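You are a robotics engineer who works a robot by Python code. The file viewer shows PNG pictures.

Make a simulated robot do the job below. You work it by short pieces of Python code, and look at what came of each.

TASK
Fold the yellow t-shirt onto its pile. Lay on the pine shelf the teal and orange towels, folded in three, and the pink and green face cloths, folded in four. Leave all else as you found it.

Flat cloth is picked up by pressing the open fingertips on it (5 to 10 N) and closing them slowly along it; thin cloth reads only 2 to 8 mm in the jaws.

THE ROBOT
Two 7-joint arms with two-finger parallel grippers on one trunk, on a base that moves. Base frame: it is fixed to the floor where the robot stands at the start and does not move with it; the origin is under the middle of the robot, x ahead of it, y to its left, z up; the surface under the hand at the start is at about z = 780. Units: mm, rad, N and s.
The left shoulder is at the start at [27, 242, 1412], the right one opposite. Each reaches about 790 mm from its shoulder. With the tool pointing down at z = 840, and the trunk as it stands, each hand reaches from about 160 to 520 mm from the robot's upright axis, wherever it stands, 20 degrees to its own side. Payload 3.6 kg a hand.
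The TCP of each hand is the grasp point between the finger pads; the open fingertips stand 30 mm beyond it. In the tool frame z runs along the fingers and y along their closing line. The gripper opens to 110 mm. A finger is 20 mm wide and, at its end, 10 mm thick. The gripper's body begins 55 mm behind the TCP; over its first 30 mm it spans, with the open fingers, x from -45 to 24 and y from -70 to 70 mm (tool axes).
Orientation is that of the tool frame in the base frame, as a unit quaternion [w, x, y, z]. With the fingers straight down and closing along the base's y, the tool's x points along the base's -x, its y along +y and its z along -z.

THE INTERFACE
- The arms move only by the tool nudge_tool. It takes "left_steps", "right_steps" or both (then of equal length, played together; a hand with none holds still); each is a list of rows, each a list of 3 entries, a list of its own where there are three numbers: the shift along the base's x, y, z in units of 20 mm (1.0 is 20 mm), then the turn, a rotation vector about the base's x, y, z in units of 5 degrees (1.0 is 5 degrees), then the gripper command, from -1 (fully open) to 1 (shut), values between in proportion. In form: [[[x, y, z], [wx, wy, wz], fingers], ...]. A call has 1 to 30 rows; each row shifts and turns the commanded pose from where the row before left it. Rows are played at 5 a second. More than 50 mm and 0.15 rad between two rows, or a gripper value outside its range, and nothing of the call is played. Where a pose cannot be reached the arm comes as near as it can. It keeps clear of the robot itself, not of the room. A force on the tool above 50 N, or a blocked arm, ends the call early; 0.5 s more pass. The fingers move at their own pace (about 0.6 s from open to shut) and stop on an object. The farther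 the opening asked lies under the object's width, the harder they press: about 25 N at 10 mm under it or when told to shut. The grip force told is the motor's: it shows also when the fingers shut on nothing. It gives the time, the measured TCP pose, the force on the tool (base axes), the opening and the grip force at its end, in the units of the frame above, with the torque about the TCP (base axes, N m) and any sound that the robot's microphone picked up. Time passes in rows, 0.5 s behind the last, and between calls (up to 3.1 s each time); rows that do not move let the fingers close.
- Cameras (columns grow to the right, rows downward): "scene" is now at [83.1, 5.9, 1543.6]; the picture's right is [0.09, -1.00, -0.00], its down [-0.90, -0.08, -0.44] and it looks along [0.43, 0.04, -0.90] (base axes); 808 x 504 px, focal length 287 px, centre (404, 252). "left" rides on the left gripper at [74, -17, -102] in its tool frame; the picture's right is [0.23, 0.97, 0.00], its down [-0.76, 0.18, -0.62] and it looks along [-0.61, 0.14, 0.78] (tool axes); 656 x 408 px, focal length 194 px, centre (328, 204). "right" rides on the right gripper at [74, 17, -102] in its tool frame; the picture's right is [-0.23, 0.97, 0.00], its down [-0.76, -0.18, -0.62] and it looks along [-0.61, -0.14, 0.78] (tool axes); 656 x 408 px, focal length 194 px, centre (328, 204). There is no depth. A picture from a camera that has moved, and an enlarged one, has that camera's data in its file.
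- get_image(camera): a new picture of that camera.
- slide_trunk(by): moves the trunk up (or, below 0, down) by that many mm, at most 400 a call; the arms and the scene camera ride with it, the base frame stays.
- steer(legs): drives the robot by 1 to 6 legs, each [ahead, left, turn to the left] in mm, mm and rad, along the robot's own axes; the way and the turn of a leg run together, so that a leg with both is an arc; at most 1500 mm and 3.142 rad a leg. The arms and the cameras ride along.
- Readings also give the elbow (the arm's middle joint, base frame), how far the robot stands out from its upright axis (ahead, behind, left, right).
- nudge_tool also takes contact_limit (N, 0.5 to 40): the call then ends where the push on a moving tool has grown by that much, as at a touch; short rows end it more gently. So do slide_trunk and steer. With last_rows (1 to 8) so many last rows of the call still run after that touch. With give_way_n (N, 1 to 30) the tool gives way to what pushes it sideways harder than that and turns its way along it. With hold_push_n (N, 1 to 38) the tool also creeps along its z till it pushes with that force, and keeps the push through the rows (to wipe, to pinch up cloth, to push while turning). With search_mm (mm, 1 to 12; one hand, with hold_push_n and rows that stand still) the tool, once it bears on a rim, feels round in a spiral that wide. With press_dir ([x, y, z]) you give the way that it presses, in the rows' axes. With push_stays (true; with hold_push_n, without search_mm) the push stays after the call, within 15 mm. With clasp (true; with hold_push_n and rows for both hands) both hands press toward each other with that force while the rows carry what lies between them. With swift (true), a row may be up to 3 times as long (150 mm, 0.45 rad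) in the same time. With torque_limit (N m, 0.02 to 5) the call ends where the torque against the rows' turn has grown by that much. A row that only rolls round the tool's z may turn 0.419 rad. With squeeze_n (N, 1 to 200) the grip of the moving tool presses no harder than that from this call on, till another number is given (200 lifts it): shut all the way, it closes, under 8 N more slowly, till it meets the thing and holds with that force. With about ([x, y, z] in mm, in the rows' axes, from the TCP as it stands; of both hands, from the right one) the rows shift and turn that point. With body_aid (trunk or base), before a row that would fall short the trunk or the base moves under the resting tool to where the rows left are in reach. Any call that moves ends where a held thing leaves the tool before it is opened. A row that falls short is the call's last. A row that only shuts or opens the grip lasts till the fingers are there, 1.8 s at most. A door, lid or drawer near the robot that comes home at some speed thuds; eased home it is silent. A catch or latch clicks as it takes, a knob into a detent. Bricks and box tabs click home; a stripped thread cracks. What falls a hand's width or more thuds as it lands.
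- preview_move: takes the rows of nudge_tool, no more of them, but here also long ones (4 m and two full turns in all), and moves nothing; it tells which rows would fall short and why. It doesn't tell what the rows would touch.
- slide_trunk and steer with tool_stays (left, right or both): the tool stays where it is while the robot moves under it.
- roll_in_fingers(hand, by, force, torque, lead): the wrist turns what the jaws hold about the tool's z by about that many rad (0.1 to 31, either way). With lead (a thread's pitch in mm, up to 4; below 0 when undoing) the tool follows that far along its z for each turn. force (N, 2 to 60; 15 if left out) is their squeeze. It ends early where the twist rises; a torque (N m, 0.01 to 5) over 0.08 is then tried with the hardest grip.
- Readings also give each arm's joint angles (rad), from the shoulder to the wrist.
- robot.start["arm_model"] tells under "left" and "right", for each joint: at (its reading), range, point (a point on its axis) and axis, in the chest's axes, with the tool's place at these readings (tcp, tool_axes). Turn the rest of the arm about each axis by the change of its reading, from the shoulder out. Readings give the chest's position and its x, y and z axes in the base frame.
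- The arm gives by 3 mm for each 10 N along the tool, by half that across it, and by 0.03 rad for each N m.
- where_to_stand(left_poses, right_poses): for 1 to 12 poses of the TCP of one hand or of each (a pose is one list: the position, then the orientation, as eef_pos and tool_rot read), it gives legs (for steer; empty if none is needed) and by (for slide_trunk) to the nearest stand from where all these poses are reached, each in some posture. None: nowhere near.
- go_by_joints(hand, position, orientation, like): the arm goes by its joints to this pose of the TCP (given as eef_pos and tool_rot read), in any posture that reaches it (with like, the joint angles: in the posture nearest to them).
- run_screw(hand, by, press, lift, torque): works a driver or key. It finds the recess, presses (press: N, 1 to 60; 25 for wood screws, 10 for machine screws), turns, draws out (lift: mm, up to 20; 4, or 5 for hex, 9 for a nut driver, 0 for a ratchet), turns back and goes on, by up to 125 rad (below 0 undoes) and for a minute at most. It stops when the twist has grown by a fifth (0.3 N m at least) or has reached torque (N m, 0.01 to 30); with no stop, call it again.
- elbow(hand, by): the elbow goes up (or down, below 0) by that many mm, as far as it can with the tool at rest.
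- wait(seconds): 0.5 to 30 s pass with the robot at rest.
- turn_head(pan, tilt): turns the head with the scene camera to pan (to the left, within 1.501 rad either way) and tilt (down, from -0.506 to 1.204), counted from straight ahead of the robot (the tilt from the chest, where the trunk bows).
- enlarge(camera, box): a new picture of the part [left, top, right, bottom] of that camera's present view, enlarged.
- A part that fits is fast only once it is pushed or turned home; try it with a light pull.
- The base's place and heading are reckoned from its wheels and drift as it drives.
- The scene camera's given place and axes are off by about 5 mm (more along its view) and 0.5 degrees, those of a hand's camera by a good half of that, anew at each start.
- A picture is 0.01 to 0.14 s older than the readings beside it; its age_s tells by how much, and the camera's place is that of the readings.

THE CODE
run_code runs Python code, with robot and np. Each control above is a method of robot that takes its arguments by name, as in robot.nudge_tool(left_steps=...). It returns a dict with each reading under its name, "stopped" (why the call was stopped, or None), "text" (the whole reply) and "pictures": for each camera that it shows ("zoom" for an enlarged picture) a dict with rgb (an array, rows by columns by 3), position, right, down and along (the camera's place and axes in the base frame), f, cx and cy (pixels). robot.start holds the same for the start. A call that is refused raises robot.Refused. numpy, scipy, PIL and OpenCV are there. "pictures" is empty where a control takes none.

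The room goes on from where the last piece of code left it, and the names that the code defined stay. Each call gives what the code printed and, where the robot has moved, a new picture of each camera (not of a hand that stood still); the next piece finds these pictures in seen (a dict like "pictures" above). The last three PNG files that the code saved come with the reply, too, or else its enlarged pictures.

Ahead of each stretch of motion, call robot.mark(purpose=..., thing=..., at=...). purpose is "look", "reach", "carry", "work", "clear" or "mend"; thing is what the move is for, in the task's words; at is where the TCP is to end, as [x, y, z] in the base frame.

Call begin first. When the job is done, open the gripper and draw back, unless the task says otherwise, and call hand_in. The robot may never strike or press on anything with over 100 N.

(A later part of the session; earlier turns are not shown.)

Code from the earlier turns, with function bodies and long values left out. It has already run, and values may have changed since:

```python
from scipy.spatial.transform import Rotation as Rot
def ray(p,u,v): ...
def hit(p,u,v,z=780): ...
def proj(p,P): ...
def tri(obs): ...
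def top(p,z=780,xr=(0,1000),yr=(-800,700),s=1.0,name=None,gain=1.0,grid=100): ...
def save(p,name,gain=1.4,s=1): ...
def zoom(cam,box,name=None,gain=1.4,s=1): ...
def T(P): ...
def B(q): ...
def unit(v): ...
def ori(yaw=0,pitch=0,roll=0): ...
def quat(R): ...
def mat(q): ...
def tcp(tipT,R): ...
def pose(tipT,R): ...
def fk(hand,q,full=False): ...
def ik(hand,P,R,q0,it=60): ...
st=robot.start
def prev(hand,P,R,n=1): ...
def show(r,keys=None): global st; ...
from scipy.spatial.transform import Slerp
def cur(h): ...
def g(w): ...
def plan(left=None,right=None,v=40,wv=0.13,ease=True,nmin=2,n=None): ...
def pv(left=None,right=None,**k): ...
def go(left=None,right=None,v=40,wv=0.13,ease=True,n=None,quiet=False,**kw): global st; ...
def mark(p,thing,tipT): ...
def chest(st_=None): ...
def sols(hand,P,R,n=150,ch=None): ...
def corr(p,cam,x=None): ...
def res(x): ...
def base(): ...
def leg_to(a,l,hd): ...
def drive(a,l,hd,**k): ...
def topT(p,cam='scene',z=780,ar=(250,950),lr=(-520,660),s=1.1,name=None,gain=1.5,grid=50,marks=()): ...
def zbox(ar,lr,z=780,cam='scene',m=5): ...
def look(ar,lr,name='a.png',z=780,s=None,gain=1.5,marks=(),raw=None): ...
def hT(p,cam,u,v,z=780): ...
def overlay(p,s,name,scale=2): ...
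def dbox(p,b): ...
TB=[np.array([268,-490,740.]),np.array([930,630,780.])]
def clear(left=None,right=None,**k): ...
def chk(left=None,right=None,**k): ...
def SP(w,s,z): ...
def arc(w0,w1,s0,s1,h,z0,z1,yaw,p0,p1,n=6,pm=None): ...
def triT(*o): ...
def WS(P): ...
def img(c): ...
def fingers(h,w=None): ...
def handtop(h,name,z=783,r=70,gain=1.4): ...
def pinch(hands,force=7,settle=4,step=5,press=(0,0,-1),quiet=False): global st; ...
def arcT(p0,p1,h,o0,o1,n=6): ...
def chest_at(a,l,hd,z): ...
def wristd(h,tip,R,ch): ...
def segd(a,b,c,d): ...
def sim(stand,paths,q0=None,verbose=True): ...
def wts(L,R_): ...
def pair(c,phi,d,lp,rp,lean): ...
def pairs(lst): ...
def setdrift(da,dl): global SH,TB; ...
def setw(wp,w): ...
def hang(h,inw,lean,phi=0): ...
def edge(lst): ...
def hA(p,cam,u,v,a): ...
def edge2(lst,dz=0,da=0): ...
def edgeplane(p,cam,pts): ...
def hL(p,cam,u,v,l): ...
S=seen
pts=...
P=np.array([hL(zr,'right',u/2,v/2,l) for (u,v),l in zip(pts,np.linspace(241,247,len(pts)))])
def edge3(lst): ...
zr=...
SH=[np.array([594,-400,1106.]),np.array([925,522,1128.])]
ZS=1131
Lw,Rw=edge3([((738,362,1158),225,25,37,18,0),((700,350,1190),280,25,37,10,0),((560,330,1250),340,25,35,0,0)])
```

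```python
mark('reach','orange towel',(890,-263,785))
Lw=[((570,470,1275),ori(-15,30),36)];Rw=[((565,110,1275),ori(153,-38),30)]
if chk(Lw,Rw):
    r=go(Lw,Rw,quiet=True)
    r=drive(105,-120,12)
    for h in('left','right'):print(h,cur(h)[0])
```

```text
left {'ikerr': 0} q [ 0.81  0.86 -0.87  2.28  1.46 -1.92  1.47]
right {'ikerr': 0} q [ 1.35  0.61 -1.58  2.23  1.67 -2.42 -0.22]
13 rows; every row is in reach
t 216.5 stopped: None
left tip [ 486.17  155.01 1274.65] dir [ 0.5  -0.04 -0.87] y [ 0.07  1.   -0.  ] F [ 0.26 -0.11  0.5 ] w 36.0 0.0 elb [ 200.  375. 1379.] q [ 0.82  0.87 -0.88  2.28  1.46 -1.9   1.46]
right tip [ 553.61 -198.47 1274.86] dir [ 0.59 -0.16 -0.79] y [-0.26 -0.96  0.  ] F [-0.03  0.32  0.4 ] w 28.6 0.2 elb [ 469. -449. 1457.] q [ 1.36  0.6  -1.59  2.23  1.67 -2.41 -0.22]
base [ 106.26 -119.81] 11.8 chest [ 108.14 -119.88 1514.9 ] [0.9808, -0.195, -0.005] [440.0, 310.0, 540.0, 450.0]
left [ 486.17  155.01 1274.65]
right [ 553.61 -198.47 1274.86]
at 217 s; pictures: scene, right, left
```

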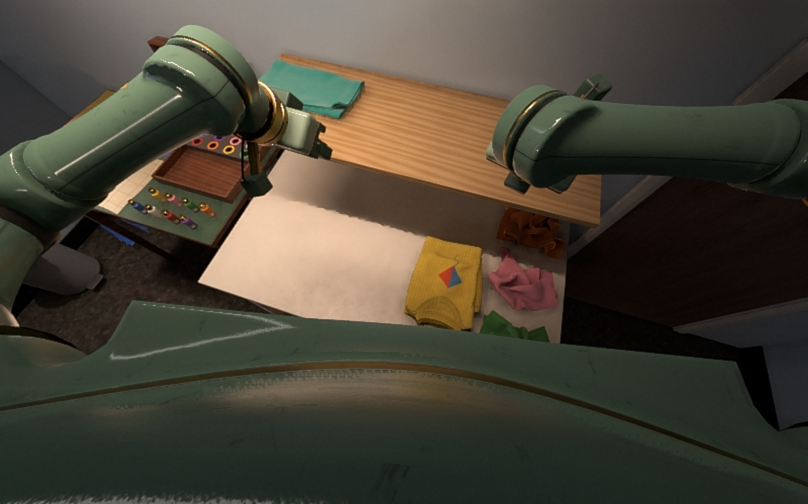

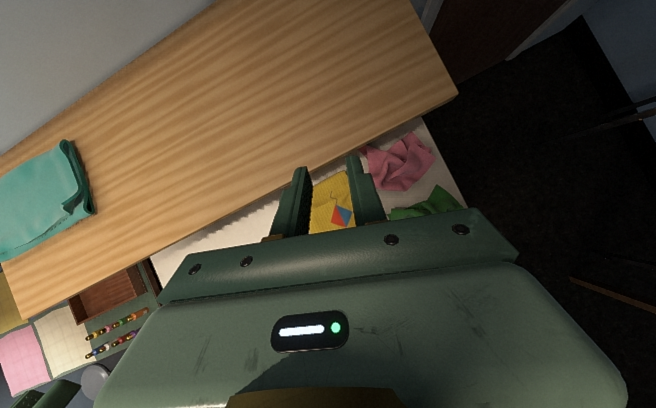

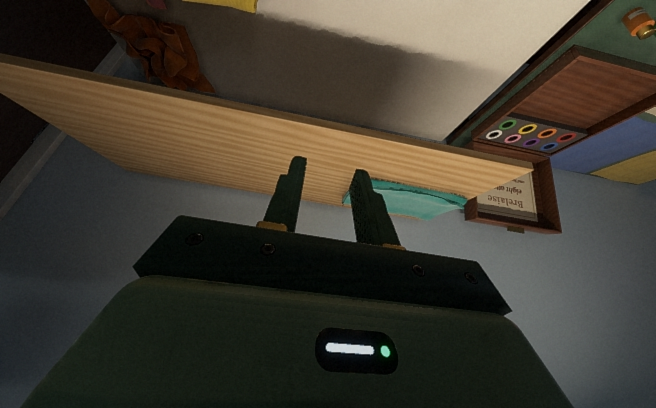

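```python
S=seen
print(hT(S['right'],'right',22,318,1128),hT(S['right'],'right',457,93,1128),hT(S['scene'],'scene',600,224,1128),hT(S['scene'],'scene',198,282))
b,hd=base();ok=True
for h in('left','right'):
    q=np.array(st[h+'_joint angles']);t,R=cur(h)
    for z in(1400,1300,1200,1146):
        c,A=chest_at(b[0],b[1],hd,z);P=tcp(t+[0,0,z-1515],R);q,e,er=ik(h,A.T@(P-c),A.T@R,q);eb=T(c+A@fk(h,q,True)[2][3]);print(h,z,eb.round(),round(e),q,round(dbox(eb,SH)-58))
        ok&=dbox(eb,SH)-58>15 and e<3
if ok:
    r=robot.slide_trunk(by=-365);show(r)
    p=look((560,940),(-520,60),z=784,gain=2.2,name='a.png')
```

```text
[ 604.36  509.03 1128.  ] [ 596.85 -402.2  1128.  ] [ 595.47 -395.06 1128.  ] [270.96 619.05 780.  ]
left 1400 [ 204.  380. 1264.] 0 [ 0.83  0.88 -0.88  2.31  1.46 -1.91  1.48] 354
left 1300 [ 213.  386. 1162.] 0 [ 0.85  0.9  -0.87  2.37  1.47 -1.94  1.53] 324
left 1200 [ 227.  394. 1060.] 0 [ 0.88  0.93 -0.86  2.46  1.48 -1.98  1.6 ] 312
left 1146 [ 237.  400. 1005.] 3 [ 0.91  0.95 -0.85  2.51  1.49 -2.01  1.65] 313
right 1400 [ 478. -447. 1343.] 0 [ 1.39  0.61 -1.61  2.26  1.69 -2.43 -0.18] 191
right 1300 [ 495. -443. 1246.] 0 [ 1.45  0.61 -1.63  2.31  1.75 -2.48 -0.08] 102
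right 1200 [ 521. -434. 1152.] 0 [ 1.56  0.59 -1.69  2.39  1.83 -2.54  0.07] 26
right 1146 [ 540. -426. 1106.] 0 [ 1.64  0.58 -1.73  2.44  1.89 -2.57  0.17] 1
at 217 s; pictures: none, as the robot has not moved
```

```python
SH=[np.array([596,-402,1103.]),np.array([928,520,1128.])]
def seq(h,steps):
    q=np.array(st[h+'_joint angles']);b,hd=base();pt,pR=cur(h);pz=st['chest position'][2]
    for t,R,z in steps:
        m=1e9;me=1e9;S_=Slerp([0,1],Rot.from_matrix([pR,R]))
        for f in np.linspace(0,1,9)[1:]:
            c,A=chest_at(b[0],b[1],hd,pz+(z-pz)*f);Rf_=S_(f).as_matrix();P=tcp(pt+(np.array(t)-pt)*f,Rf_);q,e,er=ik(h,A.T@(P-c),A.T@Rf_,q)
            pts=fk(h,q,True)[2];eb=T(c+A@pts[3]);wr=T(c+A@pts[5]);m=min(m,dbox(np.linspace(eb,wr,6),SH).min()-58);me=min(me,dbox(eb,TB)-58)
        print(h,np.array(t),z,'elb',eb.round(),'err',round(e),q,'shelf',round(m),'table',round(me));pt,pR,pz=np.array(t,float),R,z
Rr=ori(165,-42)
seq('right',[((550,-255,1130),Rr,1515),((550,-255,880),Rr,1265),((700,-250,858),Rr,1265),((700,-250,858),Rr,1160),((888,-262,800),ori(165,-38),1160)])
seq('right',[((555,-255,1245),ori(165,-60),1515),((555,-255,890),ori(165,-60),1160),((700,-250,858),ori(165,-45),1160),((888,-262,800),ori(165,-38),1160)])
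```

```text
right [ 550 -255 1130] 1515 elb [ 424. -493. 1378.] err 0 [ 1.03  0.74 -1.77  2.12  0.92 -2.03 -0.44] shelf 193 table 540
right [ 550 -255  880] 1265 elb [ 441. -496. 1115.] err 0 [ 1.04  0.76 -1.75  2.21  0.92 -2.14 -0.36] shelf 108 table 277
right [ 700 -250  858] 1265 elb [ 473. -462. 1140.] err 0 [ 1.2   0.66 -1.73  1.68  0.82 -1.56 -0.82] shelf 22 table 283
right [ 700 -250  858] 1160 elb [ 499. -490. 1074.] err 0 [ 1.4   0.79 -1.61  2.01  1.11 -1.89 -0.75] shelf 22 table 236
right [ 888 -262  800] 1160 elb [ 531. -386. 1060.] err 0 [ 1.41  0.44 -1.57  0.93  1.06 -1.15 -1.55] shelf 5 table 222
right [ 555 -255 1245] 1515 elb [ 452. -476. 1421.] err 0 [ 1.24  0.69 -1.89  2.34  1.26 -2.68  0.07] shelf 260 table 583
right [ 555 -255  890] 1160 elb [ 547. -381. 1148.] err 0 [ 1.78  0.4  -2.38  2.5   1.78 -2.86  0.86] shelf -5 table 310
right [ 700 -250  858] 1160 elb [ 516. -477. 1119.] err 0 [ 1.63  0.75 -1.93  2.03  1.09 -1.8  -0.6 ] shelf 14 table 251
right [ 888 -262  800] 1160 elb [ 539. -381. 1086.] err 0 [ 1.53  0.42 -1.85  0.93  1.2  -1.05 -1.49] shelf -21 table 248
at 217 s; pictures: none, as the robot has not moved
```

```python
Lw=[((520,180,1135),ori(0,30),36)];Rw=[((550,-255,1135),Rr,30)]
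if chk(Lw,Rw):
    r=go(Lw,Rw,quiet=True)
    r=robot.slide_trunk(by=-250);show(r)
    Rw=[((690,-250,862),Rr,30)]
    if chk(None,Rw):
        r=go(None,Rw,quiet=True)
        r=robot.elbow(hand='right',by=-90);show(r)
        r=robot.slide_trunk(by=-108,tool_stays='both');show(r)
        p=look((560,940),(-520,60),z=784,gain=2.2,name='a.png')
```

```text
left {'ikerr': 0} q [ 0.56  0.78 -0.92  1.95  0.98 -1.48  1.17]
right {'tip_sh': 47, 'ikerr': 0} q [ 1.02  0.74 -1.74  2.12  0.93 -2.03 -0.45]
6 rows; every row is in reach
t 222.2 stopped: None
left tip [519.58 178.2  886.97] dir [ 0.5  -0.   -0.87] y [ 0.  1. -0.] F [ 0.26 -0.11  0.5 ] w 36.0 0.1 elb [ 176.  346. 1050.] q [ 0.49  0.77 -0.78  2.06  0.97 -1.59  1.18]
right tip [ 549.33 -255.45  886.33] dir [ 0.64 -0.17 -0.75] y [-0.25 -0.97 -0.  ] F [-0.08  0.18  0.2 ] w 28.6 0.0 elb [ 386. -507. 1061.] q [ 0.68  0.75 -1.32  2.22  0.81 -2.2  -0.63]
base [ 106.17 -119.84] 11.8 chest [ 136.5  -114.79 1263.4 ] [0.977, -0.1943, -0.0874] [480.0, 310.0, 520.0, 500.0]
right {'wrist_sh': 33, 'arm_sh': 41, 'cam_sh': 60, 'ikerr': 0} q [ 0.92  0.66 -1.35  1.71  0.73 -1.69 -1.  ]
5 rows; every row is in reach
t 224.9 stopped: None
left tip [519.35 178.39 886.06] dir [ 0.5  -0.   -0.86] y [0. 1. 0.] F [ 0.45 -0.03  0.4 ] w 36.0 0.0 elb [ 174.  346. 1050.] q [ 0.48  0.77 -0.78  2.06  0.95 -1.58  1.18]
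right tip [ 690.62 -250.69  861.48] dir [ 0.64 -0.18 -0.74] y [-0.26 -0.97  0.01] F [-0.09 -0.04  0.5 ] w 28.6 0.0 elb [ 358. -428. 1001.] q [ 0.48  0.42 -0.69  1.71  0.43 -1.73 -1.46]
base [ 106.26 -119.81] 11.8 chest [ 136.65 -114.62 1264.4 ] [0.977, -0.1944, -0.0872] [560.0, 310.0, 520.0, 430.0]
t 227.1 stopped: None
left tip [520.06 178.9  886.39] dir [ 0.5  -0.   -0.86] y [0. 1. 0.] F [ 0.22 -0.01  0.6 ] w 36.0 0.1 elb [222. 377. 976.] q [ 0.72  0.85 -0.69  2.35  1.35 -1.99  1.47]
right tip [ 690.48 -250.44  862.31] dir [ 0.65 -0.18 -0.74] y [-0.26 -0.97  0.01] F [-0.12  0.28  0.1 ] w 28.6 0.0 elb [ 382. -400.  882.] q [ 0.54  0.33 -0.48  2.06  0.65 -2.23 -1.46]
base [ 106.17 -119.84] 11.8 chest [ 168.25 -107.94 1156.5 ] [0.9654, -0.192, -0.1762] [560.0, 310.0, 540.0, 400.0]
at 227 s; pictures: scene, right, left, a.png
```

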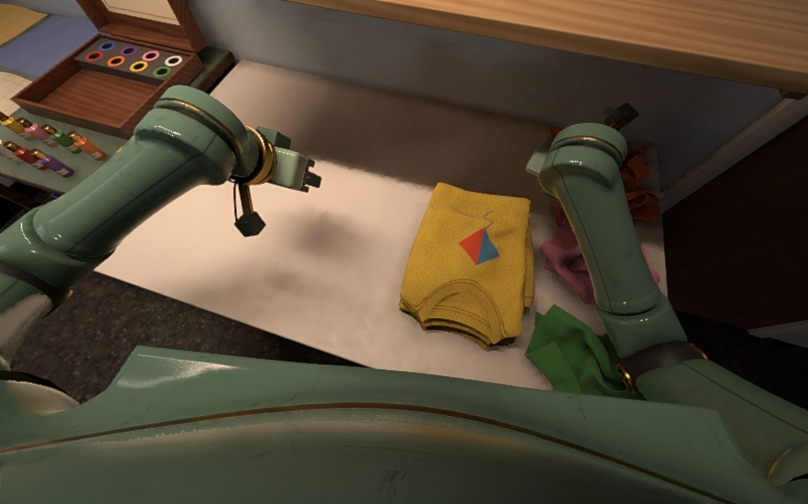

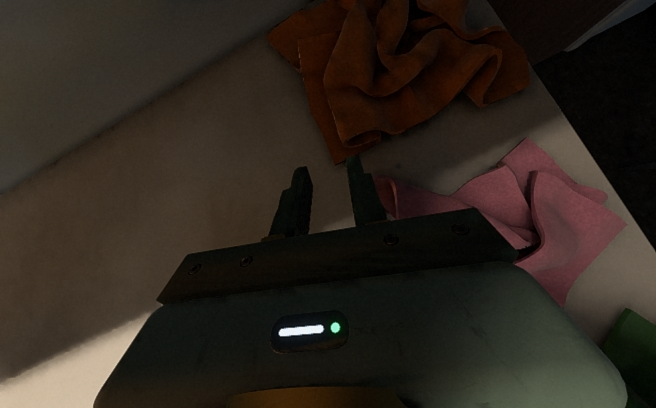

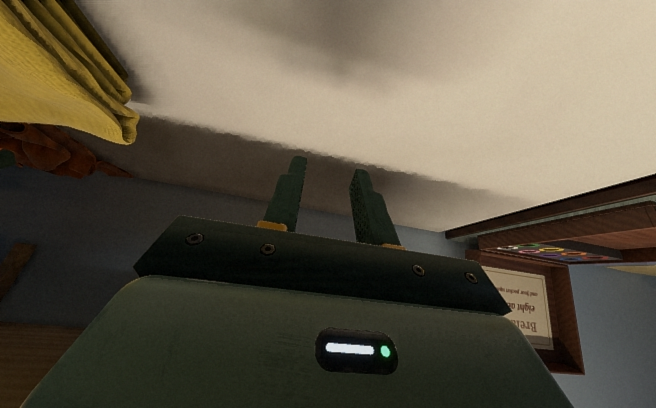

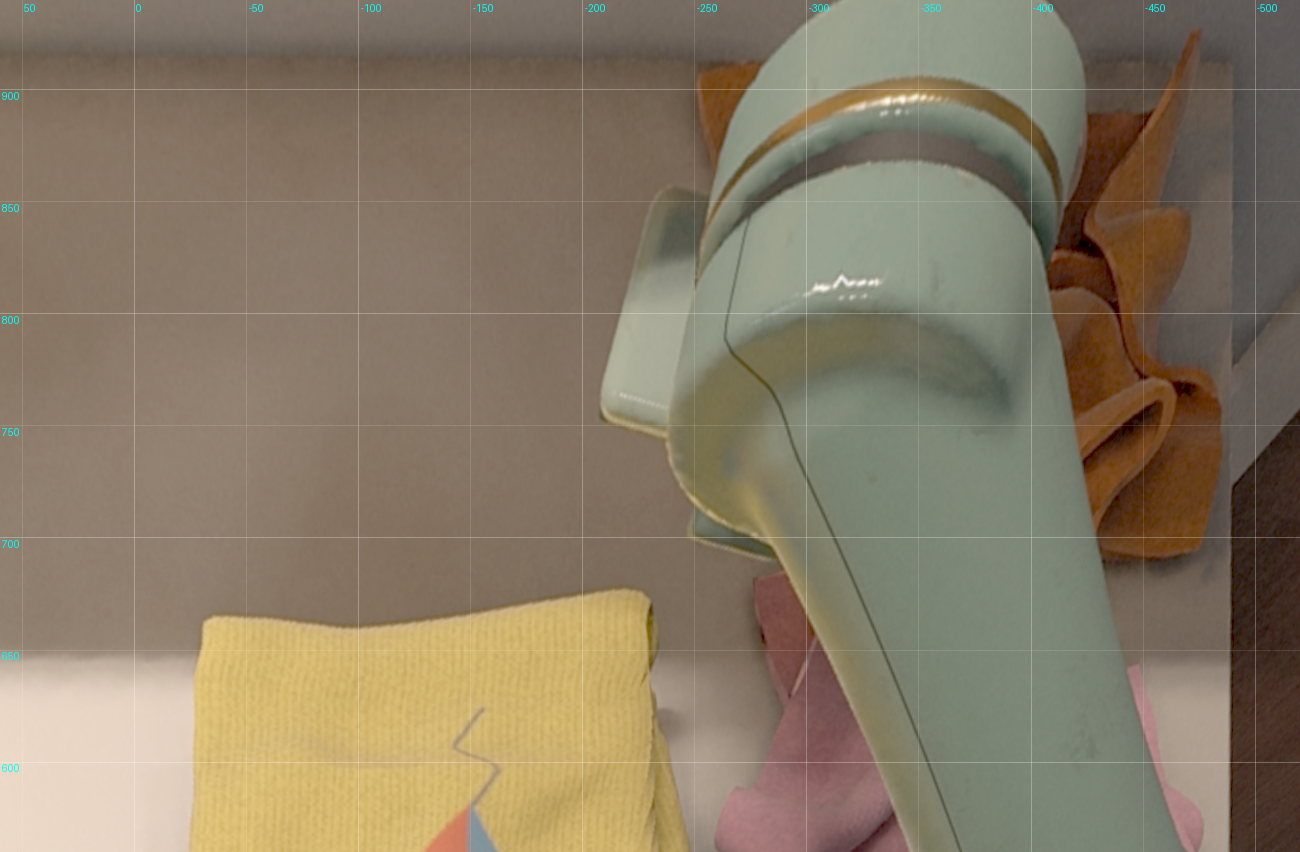

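```python
Rw=[((810,-245,850),Rr,30),((888,-264,812),ori(167,-38),30)]
if chk(None,Rw,v=32):
    r=go(None,Rw,v=32)
    handtop('right','a.png',786,gain=2.4)
    zr=zoom('right',[230,70,430,200],'b.png',2.6,1.4)
```

```text
right {'wrist_sh': 22, 'arm_sh': 30, 'elb_tb': 51, 'ikerr': 0} q [ 1.07  0.3  -0.66  0.98  0.6  -1.4  -1.91]
8 rows; every row is in reach
t 229.2 stopped: None
left tip [519.6  178.7  885.59] dir [ 0.5  -0.   -0.86] y [0. 1. 0.] F [ 0.21 -0.24  0.8 ] w 36.0 0.1 elb [221. 376. 976.] q [ 0.71  0.85 -0.69  2.35  1.35 -1.99  1.47]
right tip [ 888.34 -264.07  811.07] dir [ 0.6  -0.14 -0.79] y [-0.23 -0.97 -0.  ] F [-0.08  0.18  0.1 ] w 28.6 0.1 elb [ 498. -364.  982.] q [ 1.07  0.3  -0.66  0.98  0.61 -1.4  -1.9 ]
base [ 106.17 -119.84] 11.7 chest [ 168.47 -107.95 1156.5 ] [0.9654, -0.192, -0.1764] [750.0, 310.0, 540.0, 390.0]
   right joints allow a turn about the tool's z of : [5.76, -1.222]
at 229 s; pictures: scene, right, a.png, b.png
```

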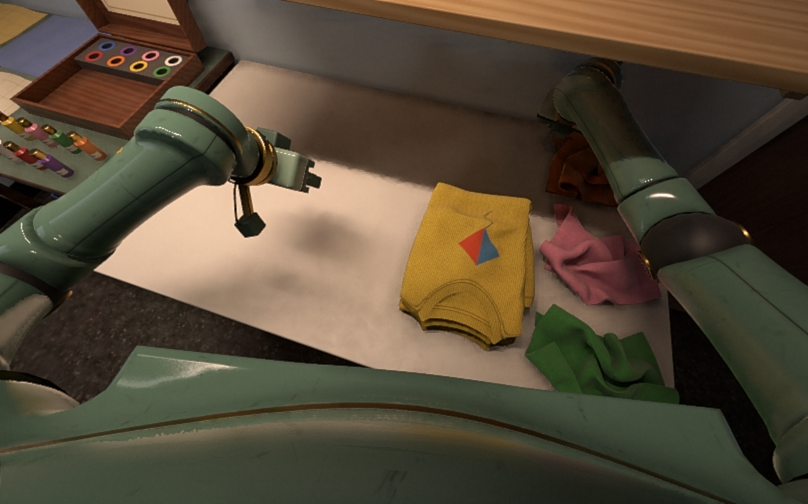

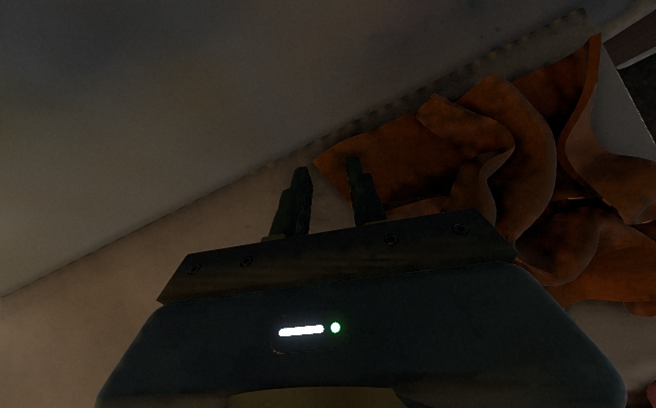

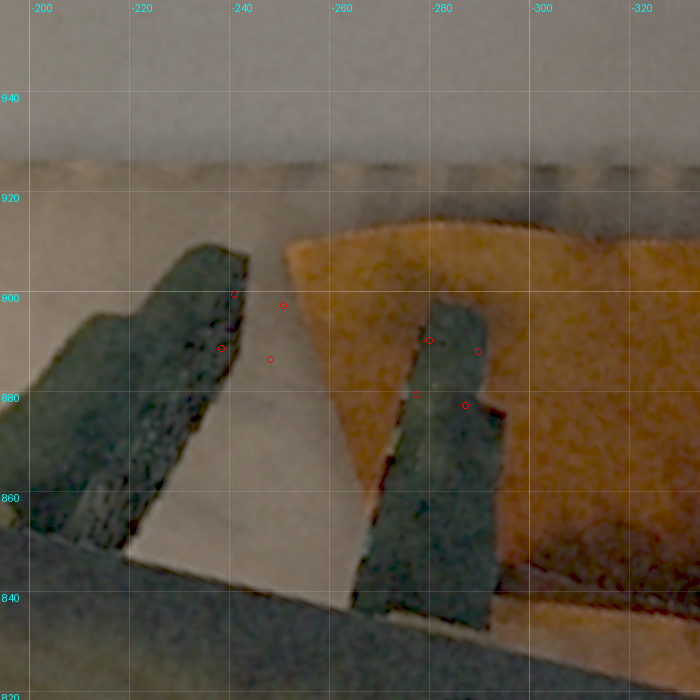

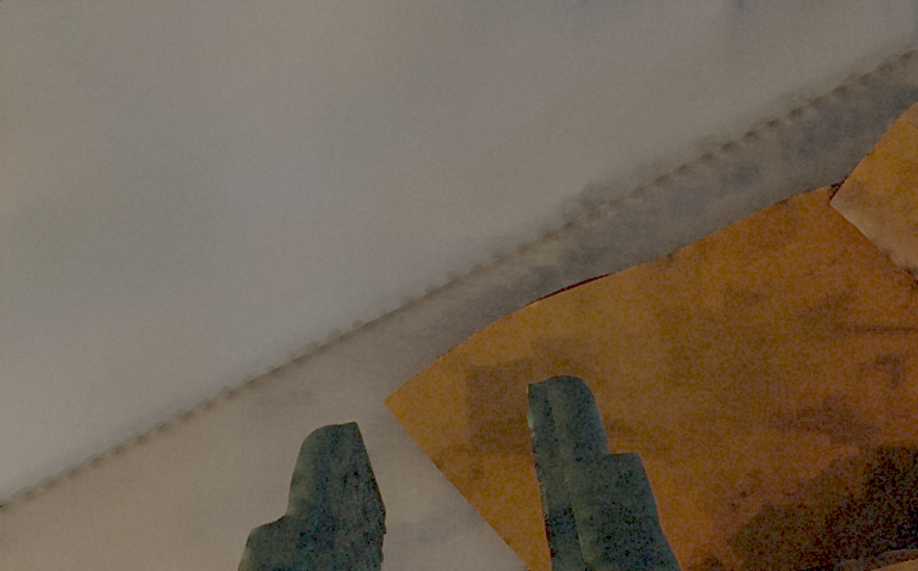

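```python
r=go(None,[((896,-271,795),None,30)],v=15,quiet=True)
r=pinch(['right'],step=6,settle=5)
zr=zoom('right',[230,90,430,220],'b.png',2.6,1.4)
```

```text
t 237.7 stopped: None
left tip [519.02 178.78 885.79] dir [ 0.5  -0.   -0.86] y [0. 1. 0.] F [ 0.17 -0.15  0.7 ] w 36.0 0.1 elb [221. 376. 976.] q [ 0.71  0.85 -0.69  2.35  1.35 -1.99  1.47]
right tip [ 895.49 -271.09  790.52] dir [ 0.6  -0.14 -0.79] y [-0.23 -0.97 -0.  ] F [-0.   -0.76  6.9 ] w 6.4 2.8 elb [ 500. -359.  985.] q [ 1.09  0.29 -0.69  0.87  0.57 -1.28 -1.94]
base [ 106.17 -119.84] 11.8 chest [ 167.67 -107.86 1156.6 ] [0.9655, -0.1921, -0.1757] [760.0, 310.0, 540.0, 390.0]
   left_mean force : [0.14, -0.24, 0.67]
   right_mean force : [-0.29, -0.73, 6.41]
   right joints allow a turn about the tool's z of : [5.934, -1.222]
at 238 s; pictures: scene, right, b.png
```

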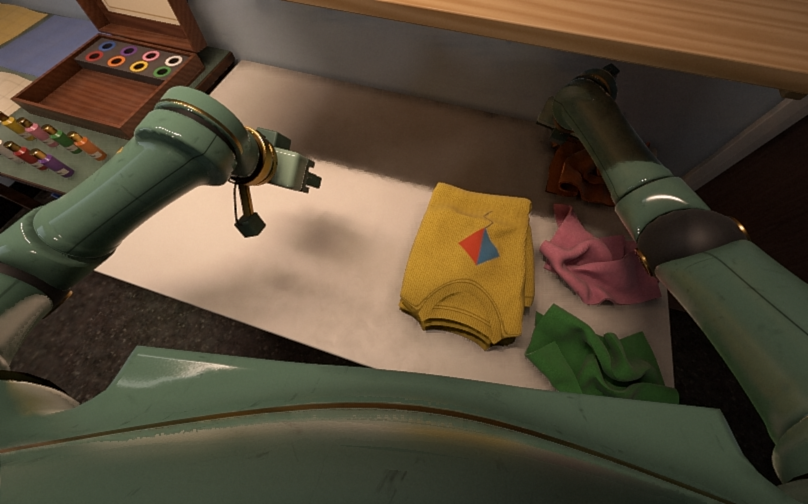

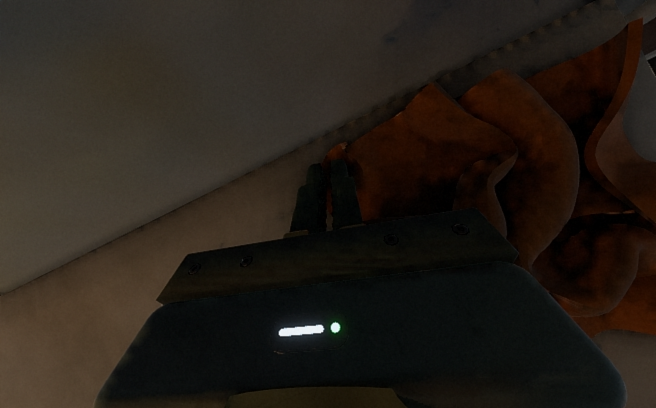

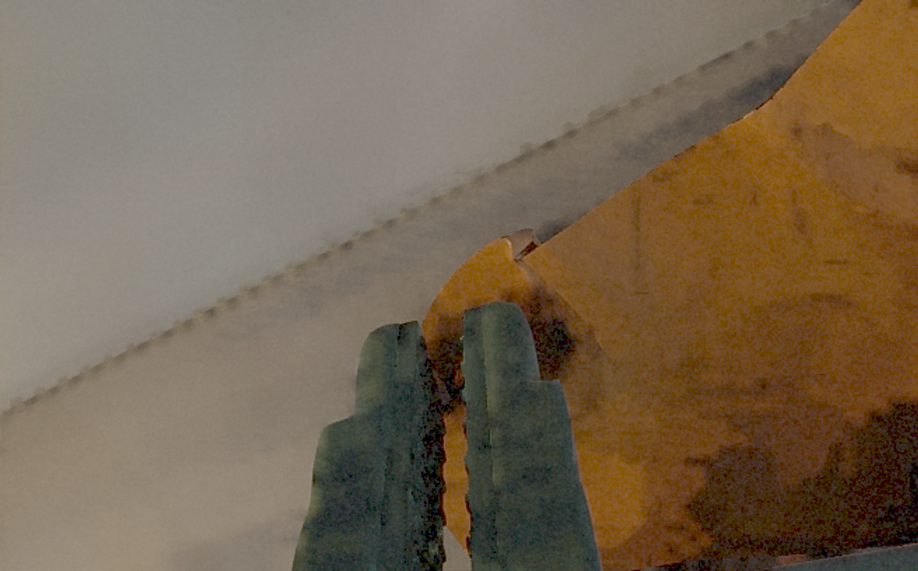

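```python
mark('carry','orange towel',(846,374,830))
Rw=[((888,-255,815),None,None),((862,-170,828),None,None)];Lw=[((505,120,892),None,None),((485,45,900),None,None)]
if chk(Lw,Rw,v=28):
    r=go(Lw,Rw,v=28)
    if r['right_gripper_width']>2 and r['right_elbow'][2]>940:
        r=drive(95,245,25)
        p=look((300,940),(-300,660),z=784,gain=1.8,name='a.png')
```

```text
left {'ikerr': 0} q [ 0.96  0.49 -1.1   2.45  1.58 -2.56  2.23]
right {'wrist_sh': 44, 'arm_sh': 52, 'body_tb': 57, 'ikerr': 0} q [ 1.1   0.13 -0.69  1.    0.54 -1.56 -1.73]
7 rows; every row is in reach
t 238.6 stopped: stopped in row 3 (right hand): the held thing left the tool; the commanded pose is now the measured one
left tip [504.49 116.22 892.46] dir [ 0.5   0.   -0.86] y [-0.  1.  0.] F [ 0.34 -0.29  0.6 ] w 36.0 0.0 elb [265. 345. 962.] q [ 0.82  0.69 -0.87  2.43  1.42 -2.25  1.8 ]
right tip [ 887.52 -253.1   811.14] dir [ 0.6  -0.14 -0.79] y [-0.23 -0.97 -0.01] F [-0.13  0.05  0.2 ] w 0.0 14.5 elb [ 498. -358.  983.] q [ 1.08  0.28 -0.67  0.97  0.6  -1.41 -1.89]
base [ 106.26 -119.81] 11.8 chest [ 168.6  -108.01 1156.5 ] [0.9654, -0.1919, -0.1765] [750.0, 310.0, 500.0, 390.0]
   left joints allow a turn about the tool's z of : [4.887, -1.222]
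   right joints allow a turn about the tool's z of : [5.76, -1.222]
   stopped in row 3 (right hand) : the held thing left the tool; the commanded pose is now the measured one
at 239 s; pictures: scene, right, left
```

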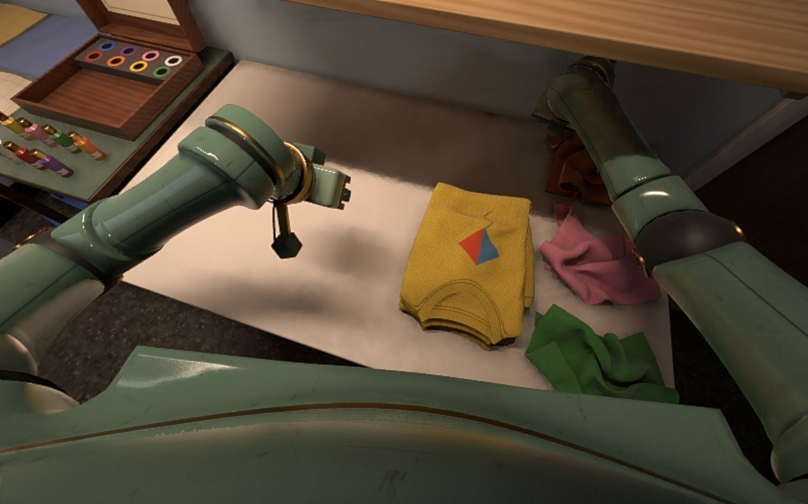

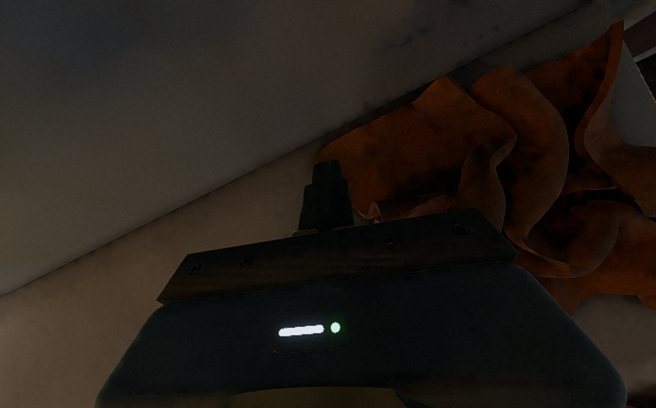

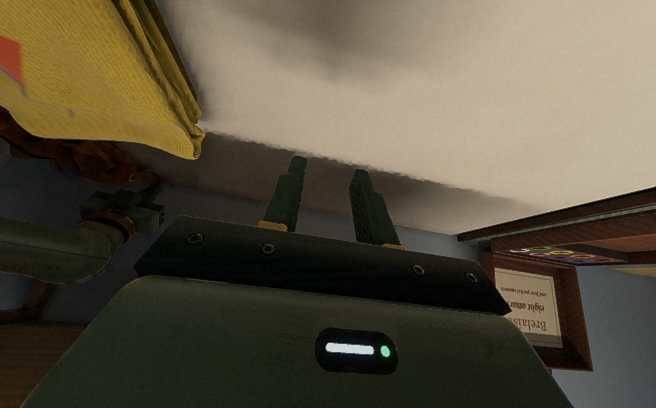

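```python
print(cur('right')[0], cur('left')[0], base())
handtop('right','h1.png',786,gain=2.4)
look((250,950),(-520,620),'s1.png',785)
```

```text
[ 887.52 -253.1   811.14] [504.49 116.22 892.46] (array([ 106.26, -119.81]), np.float64(11.770027215435865))
at 239 s; pictures: h1.png, s1.png
```

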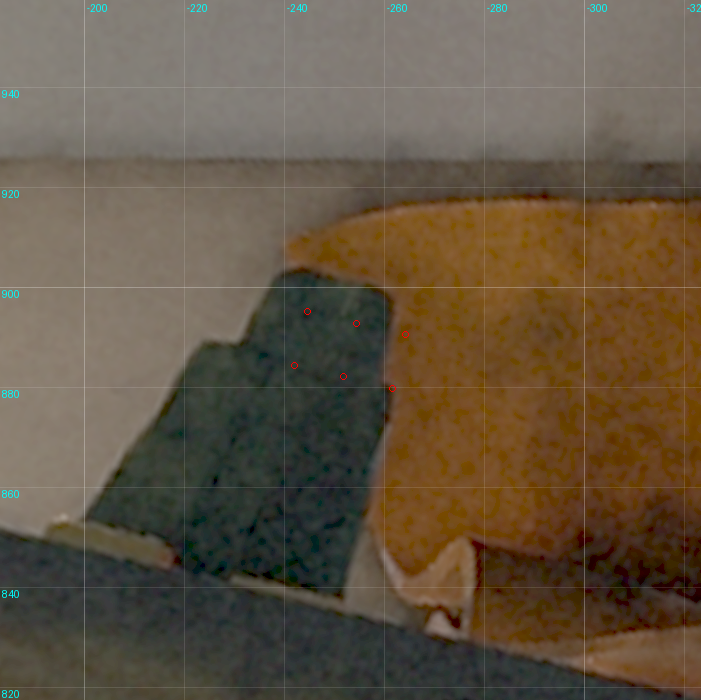

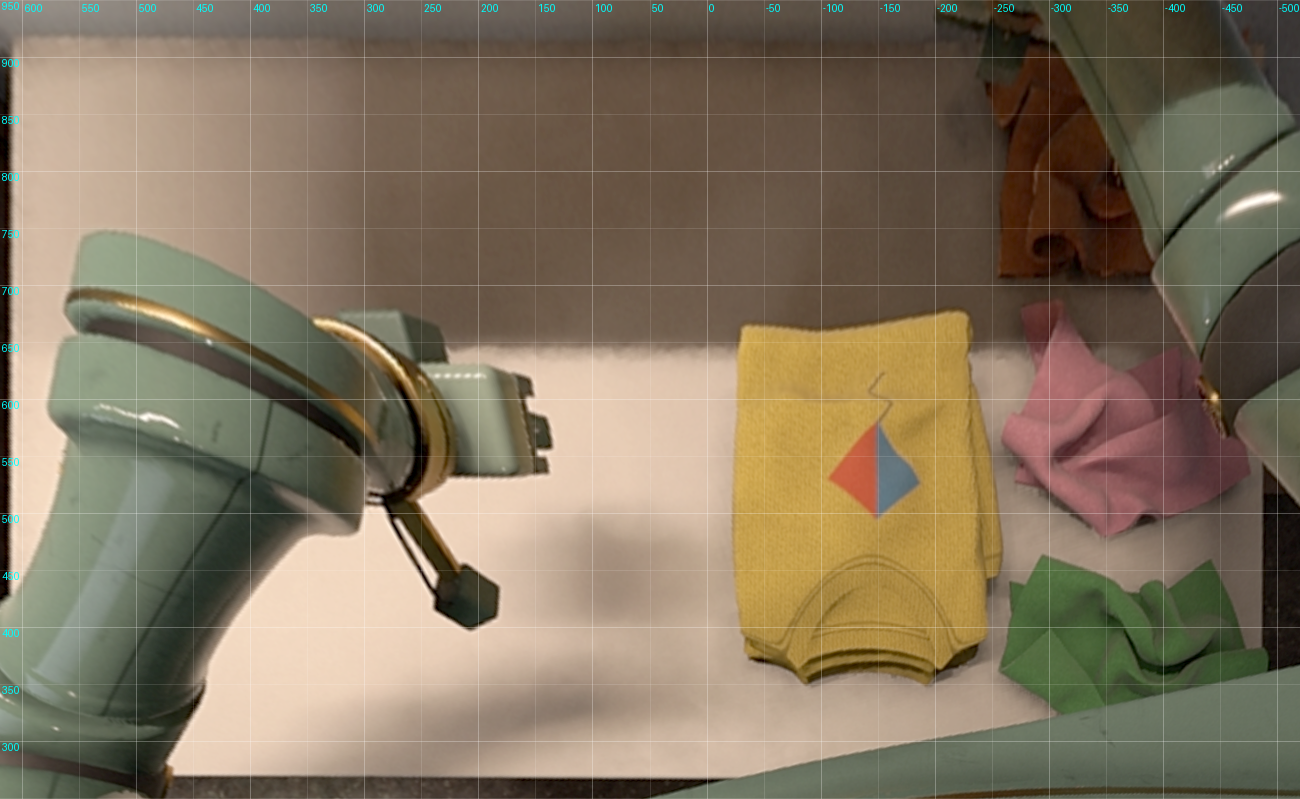

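```python
mark('mend','orange towel',(886,-270,790))
r=go(None,[((885,-268,808),ori(167,-38),44)],n=4)
handtop('right','h1.png',786,gain=2.4)
p=img('right');save(p,'h2.png',2.4,2)
```

```text
t 239.7 stopped: None
left tip [504.38 116.55 892.24] dir [ 0.5  -0.   -0.87] y [ 0.  1. -0.] F [ 0.17 -0.15  0.5 ] w 36.0 0.0 elb [265. 346. 962.] q [ 0.82  0.7  -0.87  2.43  1.42 -2.25  1.79]
right tip [ 884.22 -267.74  808.19] dir [ 0.6  -0.14 -0.79] y [-0.23 -0.97  0.  ] F [0.05 0.13 0.2 ] w 43.9 0.0 elb [ 495. -370.  978.] q [ 1.05  0.32 -0.66  1.01  0.61 -1.41 -1.9 ]
base [ 106.26 -119.81] 11.8 chest [ 168.47 -107.95 1156.5 ] [0.9654, -0.192, -0.1764] [750.0, 310.0, 500.0, 400.0]
   right joints allow a turn about the tool's z of : [5.76, -1.222]
at 240 s; pictures: scene, right, h1.png, h2.png
```

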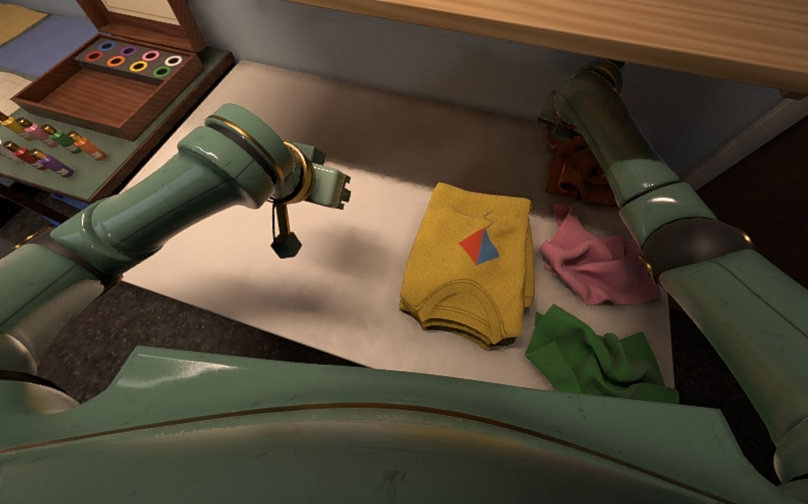

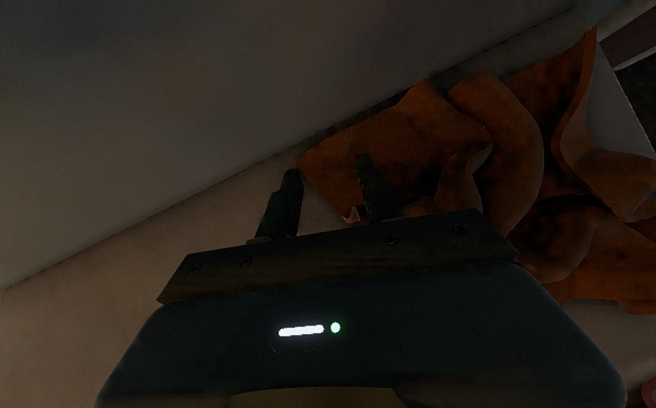

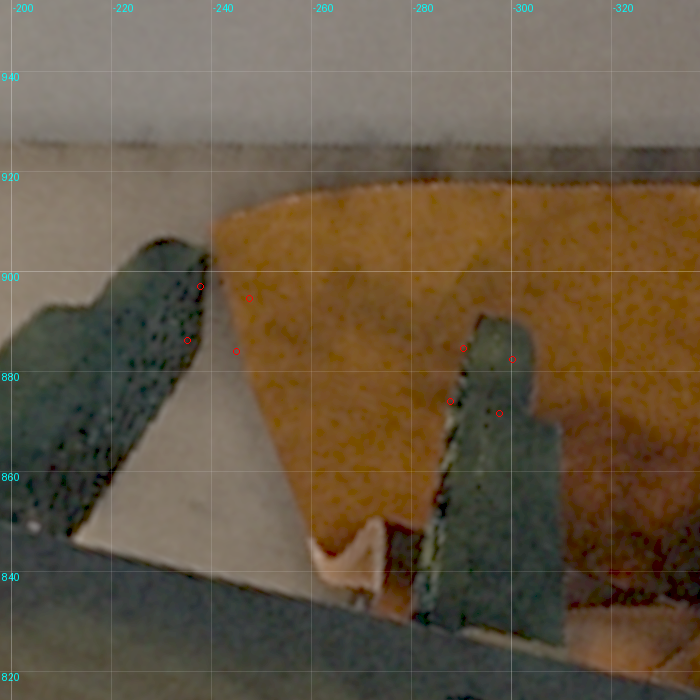

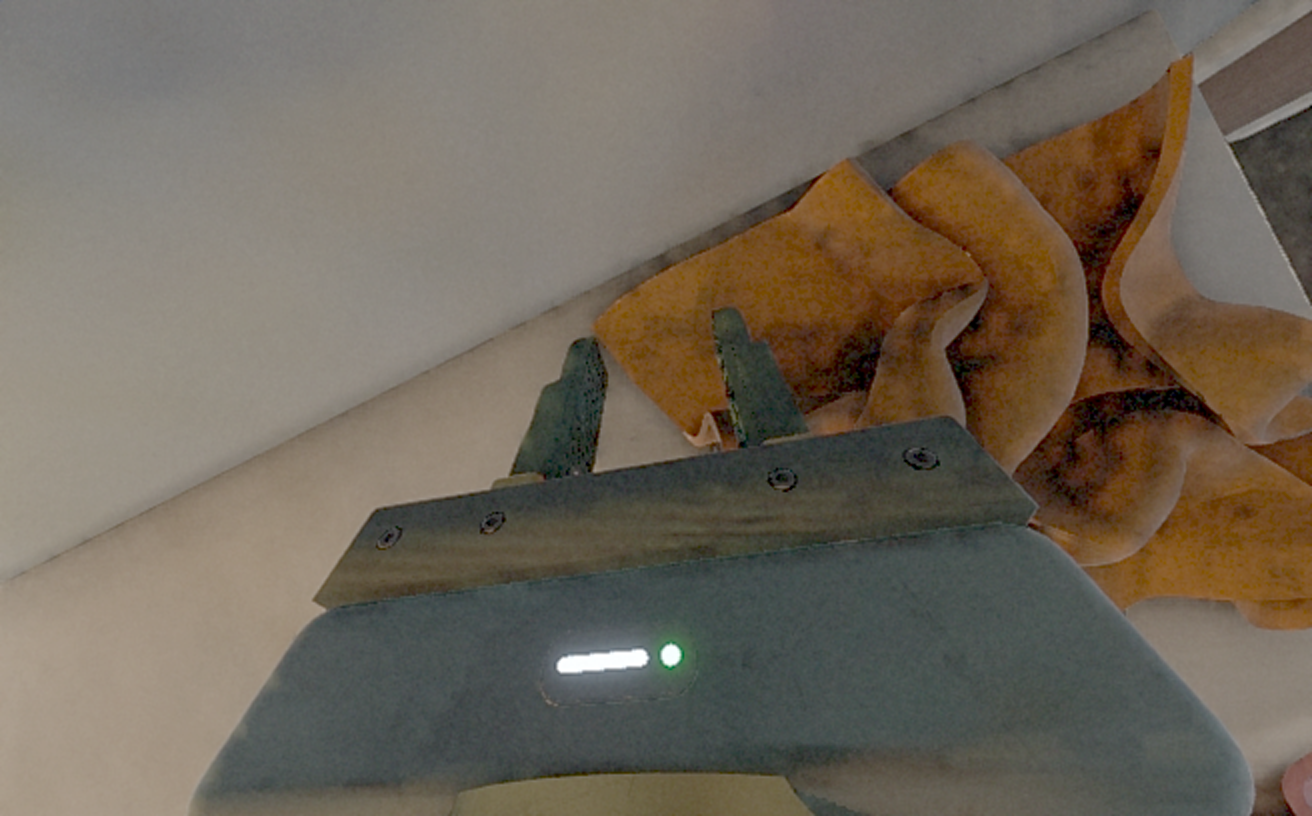

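```python
Rw=[((890,-275,795),ori(160,-38),42)]
if chk(None,Rw,v=8):
    r=go(None,Rw,n=4)
    handtop('right','h1.png',786,gain=2.4)
    r=pinch(['right'],force=8,step=6,settle=5)
    handtop('right','h2.png',786,gain=2.4)
```

```text
right {'body_tb': 54, 'ikerr': 0} q [ 1.09  0.26 -0.67  0.87  0.53 -1.38 -1.8 ]
4 rows; every row is in reach
t 240.9 stopped: None
left tip [504.42 116.45 892.24] dir [ 0.5  -0.   -0.87] y [ 0.  1. -0.] F [ 0.17 -0.15  0.5 ] w 36.0 0.0 elb [265. 346. 962.] q [ 0.82  0.7  -0.87  2.43  1.42 -2.25  1.79]
right tip [ 890.21 -275.38  794.79] dir [ 0.58 -0.21 -0.79] y [-0.34 -0.94  0.  ] F [-0.04  0.09  0.2 ] w 43.9 0.0 elb [ 501. -351.  986.] q [ 1.09  0.26 -0.67  0.87  0.54 -1.38 -1.8 ]
base [ 106.17 -119.84] 11.8 chest [ 168.51 -108.05 1156.5 ] [0.9654, -0.192, -0.1764] [760.0, 310.0, 500.0, 380.0]
   right joints allow a turn about the tool's z of : [5.585, -1.396]
t 249.3 stopped: None
left tip [503.67 116.68 892.64] dir [ 0.5  -0.   -0.87] y [ 0.  1. -0.] F [ 0.34 -0.29  0.6 ] w 36.0 0.1 elb [265. 346. 962.] q [ 0.82  0.7  -0.87  2.43  1.42 -2.25  1.79]
right tip [ 890.45 -274.67  790.82] dir [ 0.58 -0.21 -0.79] y [-0.34 -0.94 -0.  ] F [ 0.2  -0.46  8.  ] w 3.5 4.0 elb [ 501. -350.  985.] q [ 1.09  0.26 -0.67  0.85  0.52 -1.36 -1.8 ]
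base [ 106.17 -119.84] 11.8 chest [ 167.63 -107.77 1156.6 ] [0.9655, -0.1921, -0.1756] [750.0, 310.0, 500.0, 380.0]
   left_mean force : [0.18, -0.29, 0.52]
   right_mean force : [-0.04, -0.26, 7.61]
   right joints allow a turn about the tool's z of : [5.585, -1.396]
at 249 s; pictures: scene, right, h1.png, h2.png
```

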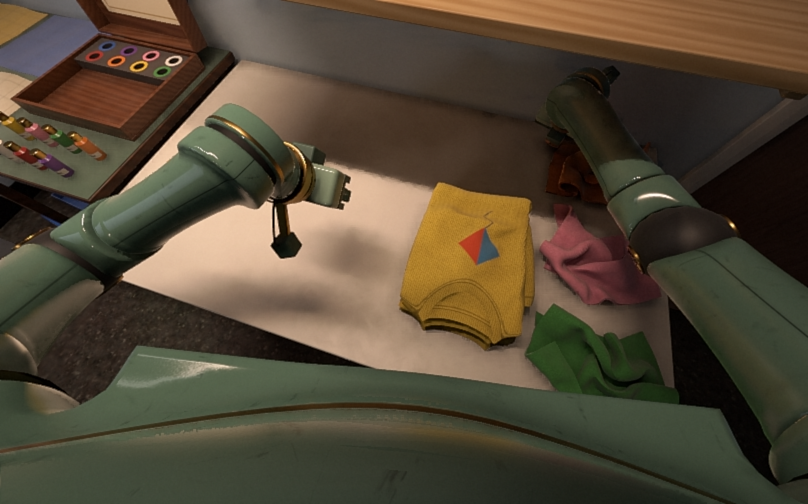

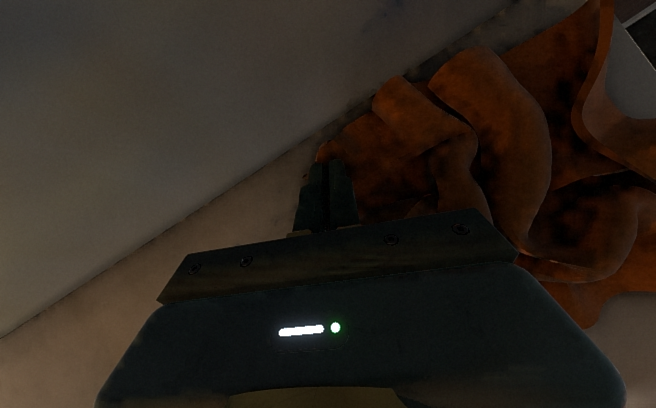

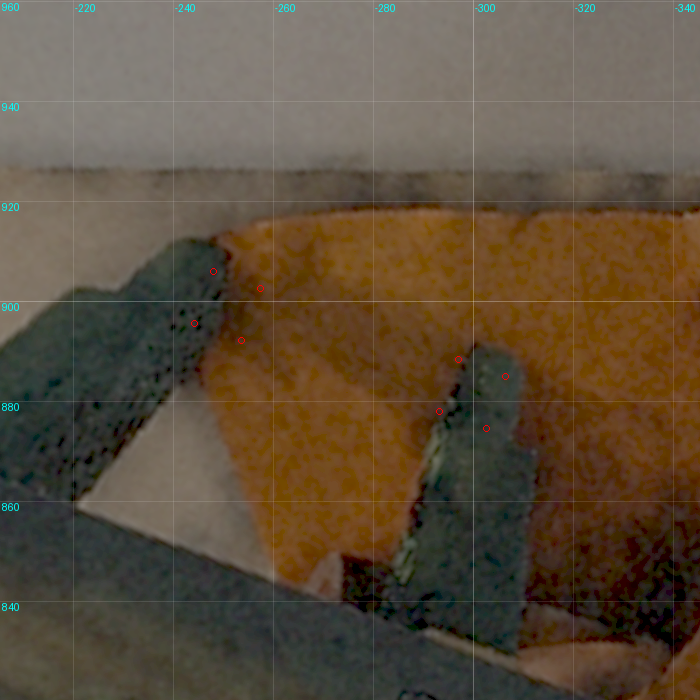

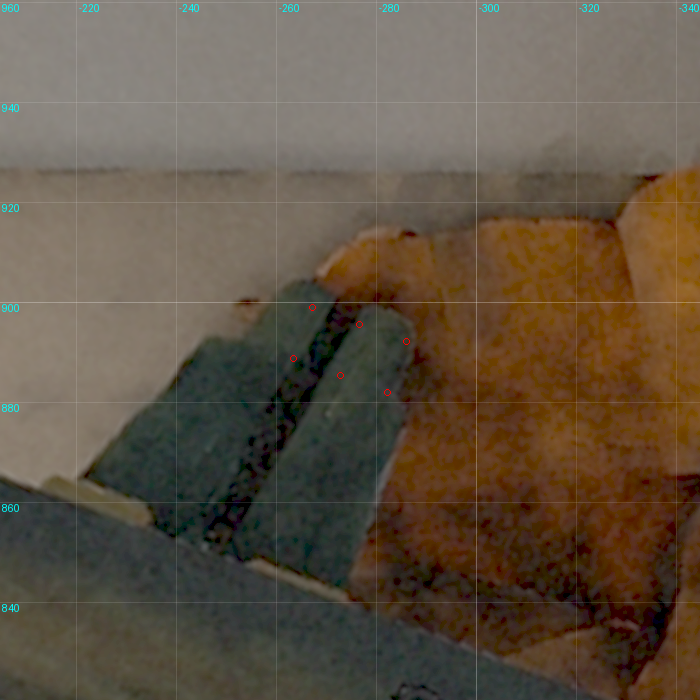

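```python
r=go(None,[((890,-274.5,796),ori(160,-38),0)],n=3,squeeze_n=200)
print(r['text'])
zoom('right',(260,110,420,240),'h1.png',2.6,1.5)
```

```text
t 250.2 stopped: None
left tip [504.7  116.57 892.44] dir [ 0.5  -0.   -0.87] y [ 0.  1. -0.] F [ 0.34 -0.29  0.5 ] w 36.0 0.1 elb [265. 346. 962.] q [ 0.82  0.7  -0.87  2.43  1.42 -2.25  1.79]
right tip [ 890.24 -274.78  792.39] dir [ 0.58 -0.21 -0.79] y [-0.34 -0.94  0.  ] F [0.37 0.16 1.1 ] w 0.0 19.6 elb [ 501. -350.  986.] q [ 1.1   0.26 -0.67  0.86  0.53 -1.38 -1.8 ]
base [ 106.26 -119.81] 11.8 chest [ 168.47 -107.95 1156.4 ] [0.9654, -0.192, -0.1765] [750.0, 310.0, 500.0, 380.0]
   right joints allow a turn about the tool's z of : [5.585, -1.396]
time: 250.2
left_eef_pos: [496.3, -84.0, 918.4]
left_tool_rot: [0.254, 0.193, 0.946, -0.052]
left_force: [0.2, -0.4, 0.5]
left_torque: [0.08, 0.08, 0.01]
left_gripper_width: 36.0
left_gripper_force: 0.1
left_joint angles: [0.824, 0.696, -0.867, 2.426, 1.419, -2.25, 1.791]
left_elbow: [379.1, 214.9, 962.1]
right_eef_pos: [698.7, -588.2, 816.1]
right_tool_rot: [0.12, 0.881, -0.346, 0.301]
right_force: [0.4, 0.0, 1.1]
right_torque: [-0.02, 0.01, -0.01]
right_gripper_width: 0.0
right_gripper_force: 19.6
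right_joint angles: [1.096, 0.26, -0.67, 0.857, 0.532, -1.375, -1.805]
right_elbow: [324.2, -518.0, 985.9]
right joints allow a turn about the tool's z of: [5.585, -1.396]
trunk travel left (down, up): [-270.0, 493.0]
robot x, y, heading: [51.0, -151.8, -0.196]
stands out: [750.0, 310.0, 500.0, 380.0]
chest position: [112.9, -165.2, 1156.4]
chest axes: [[0.9654, -0.192, -0.1765], [0.1951, 0.9808, 0.0], [0.1731, -0.0344, 0.9843]]
head pan, tilt: [0.094, 1.119]
at 250 s; pictures: scene, right, h1.png
```

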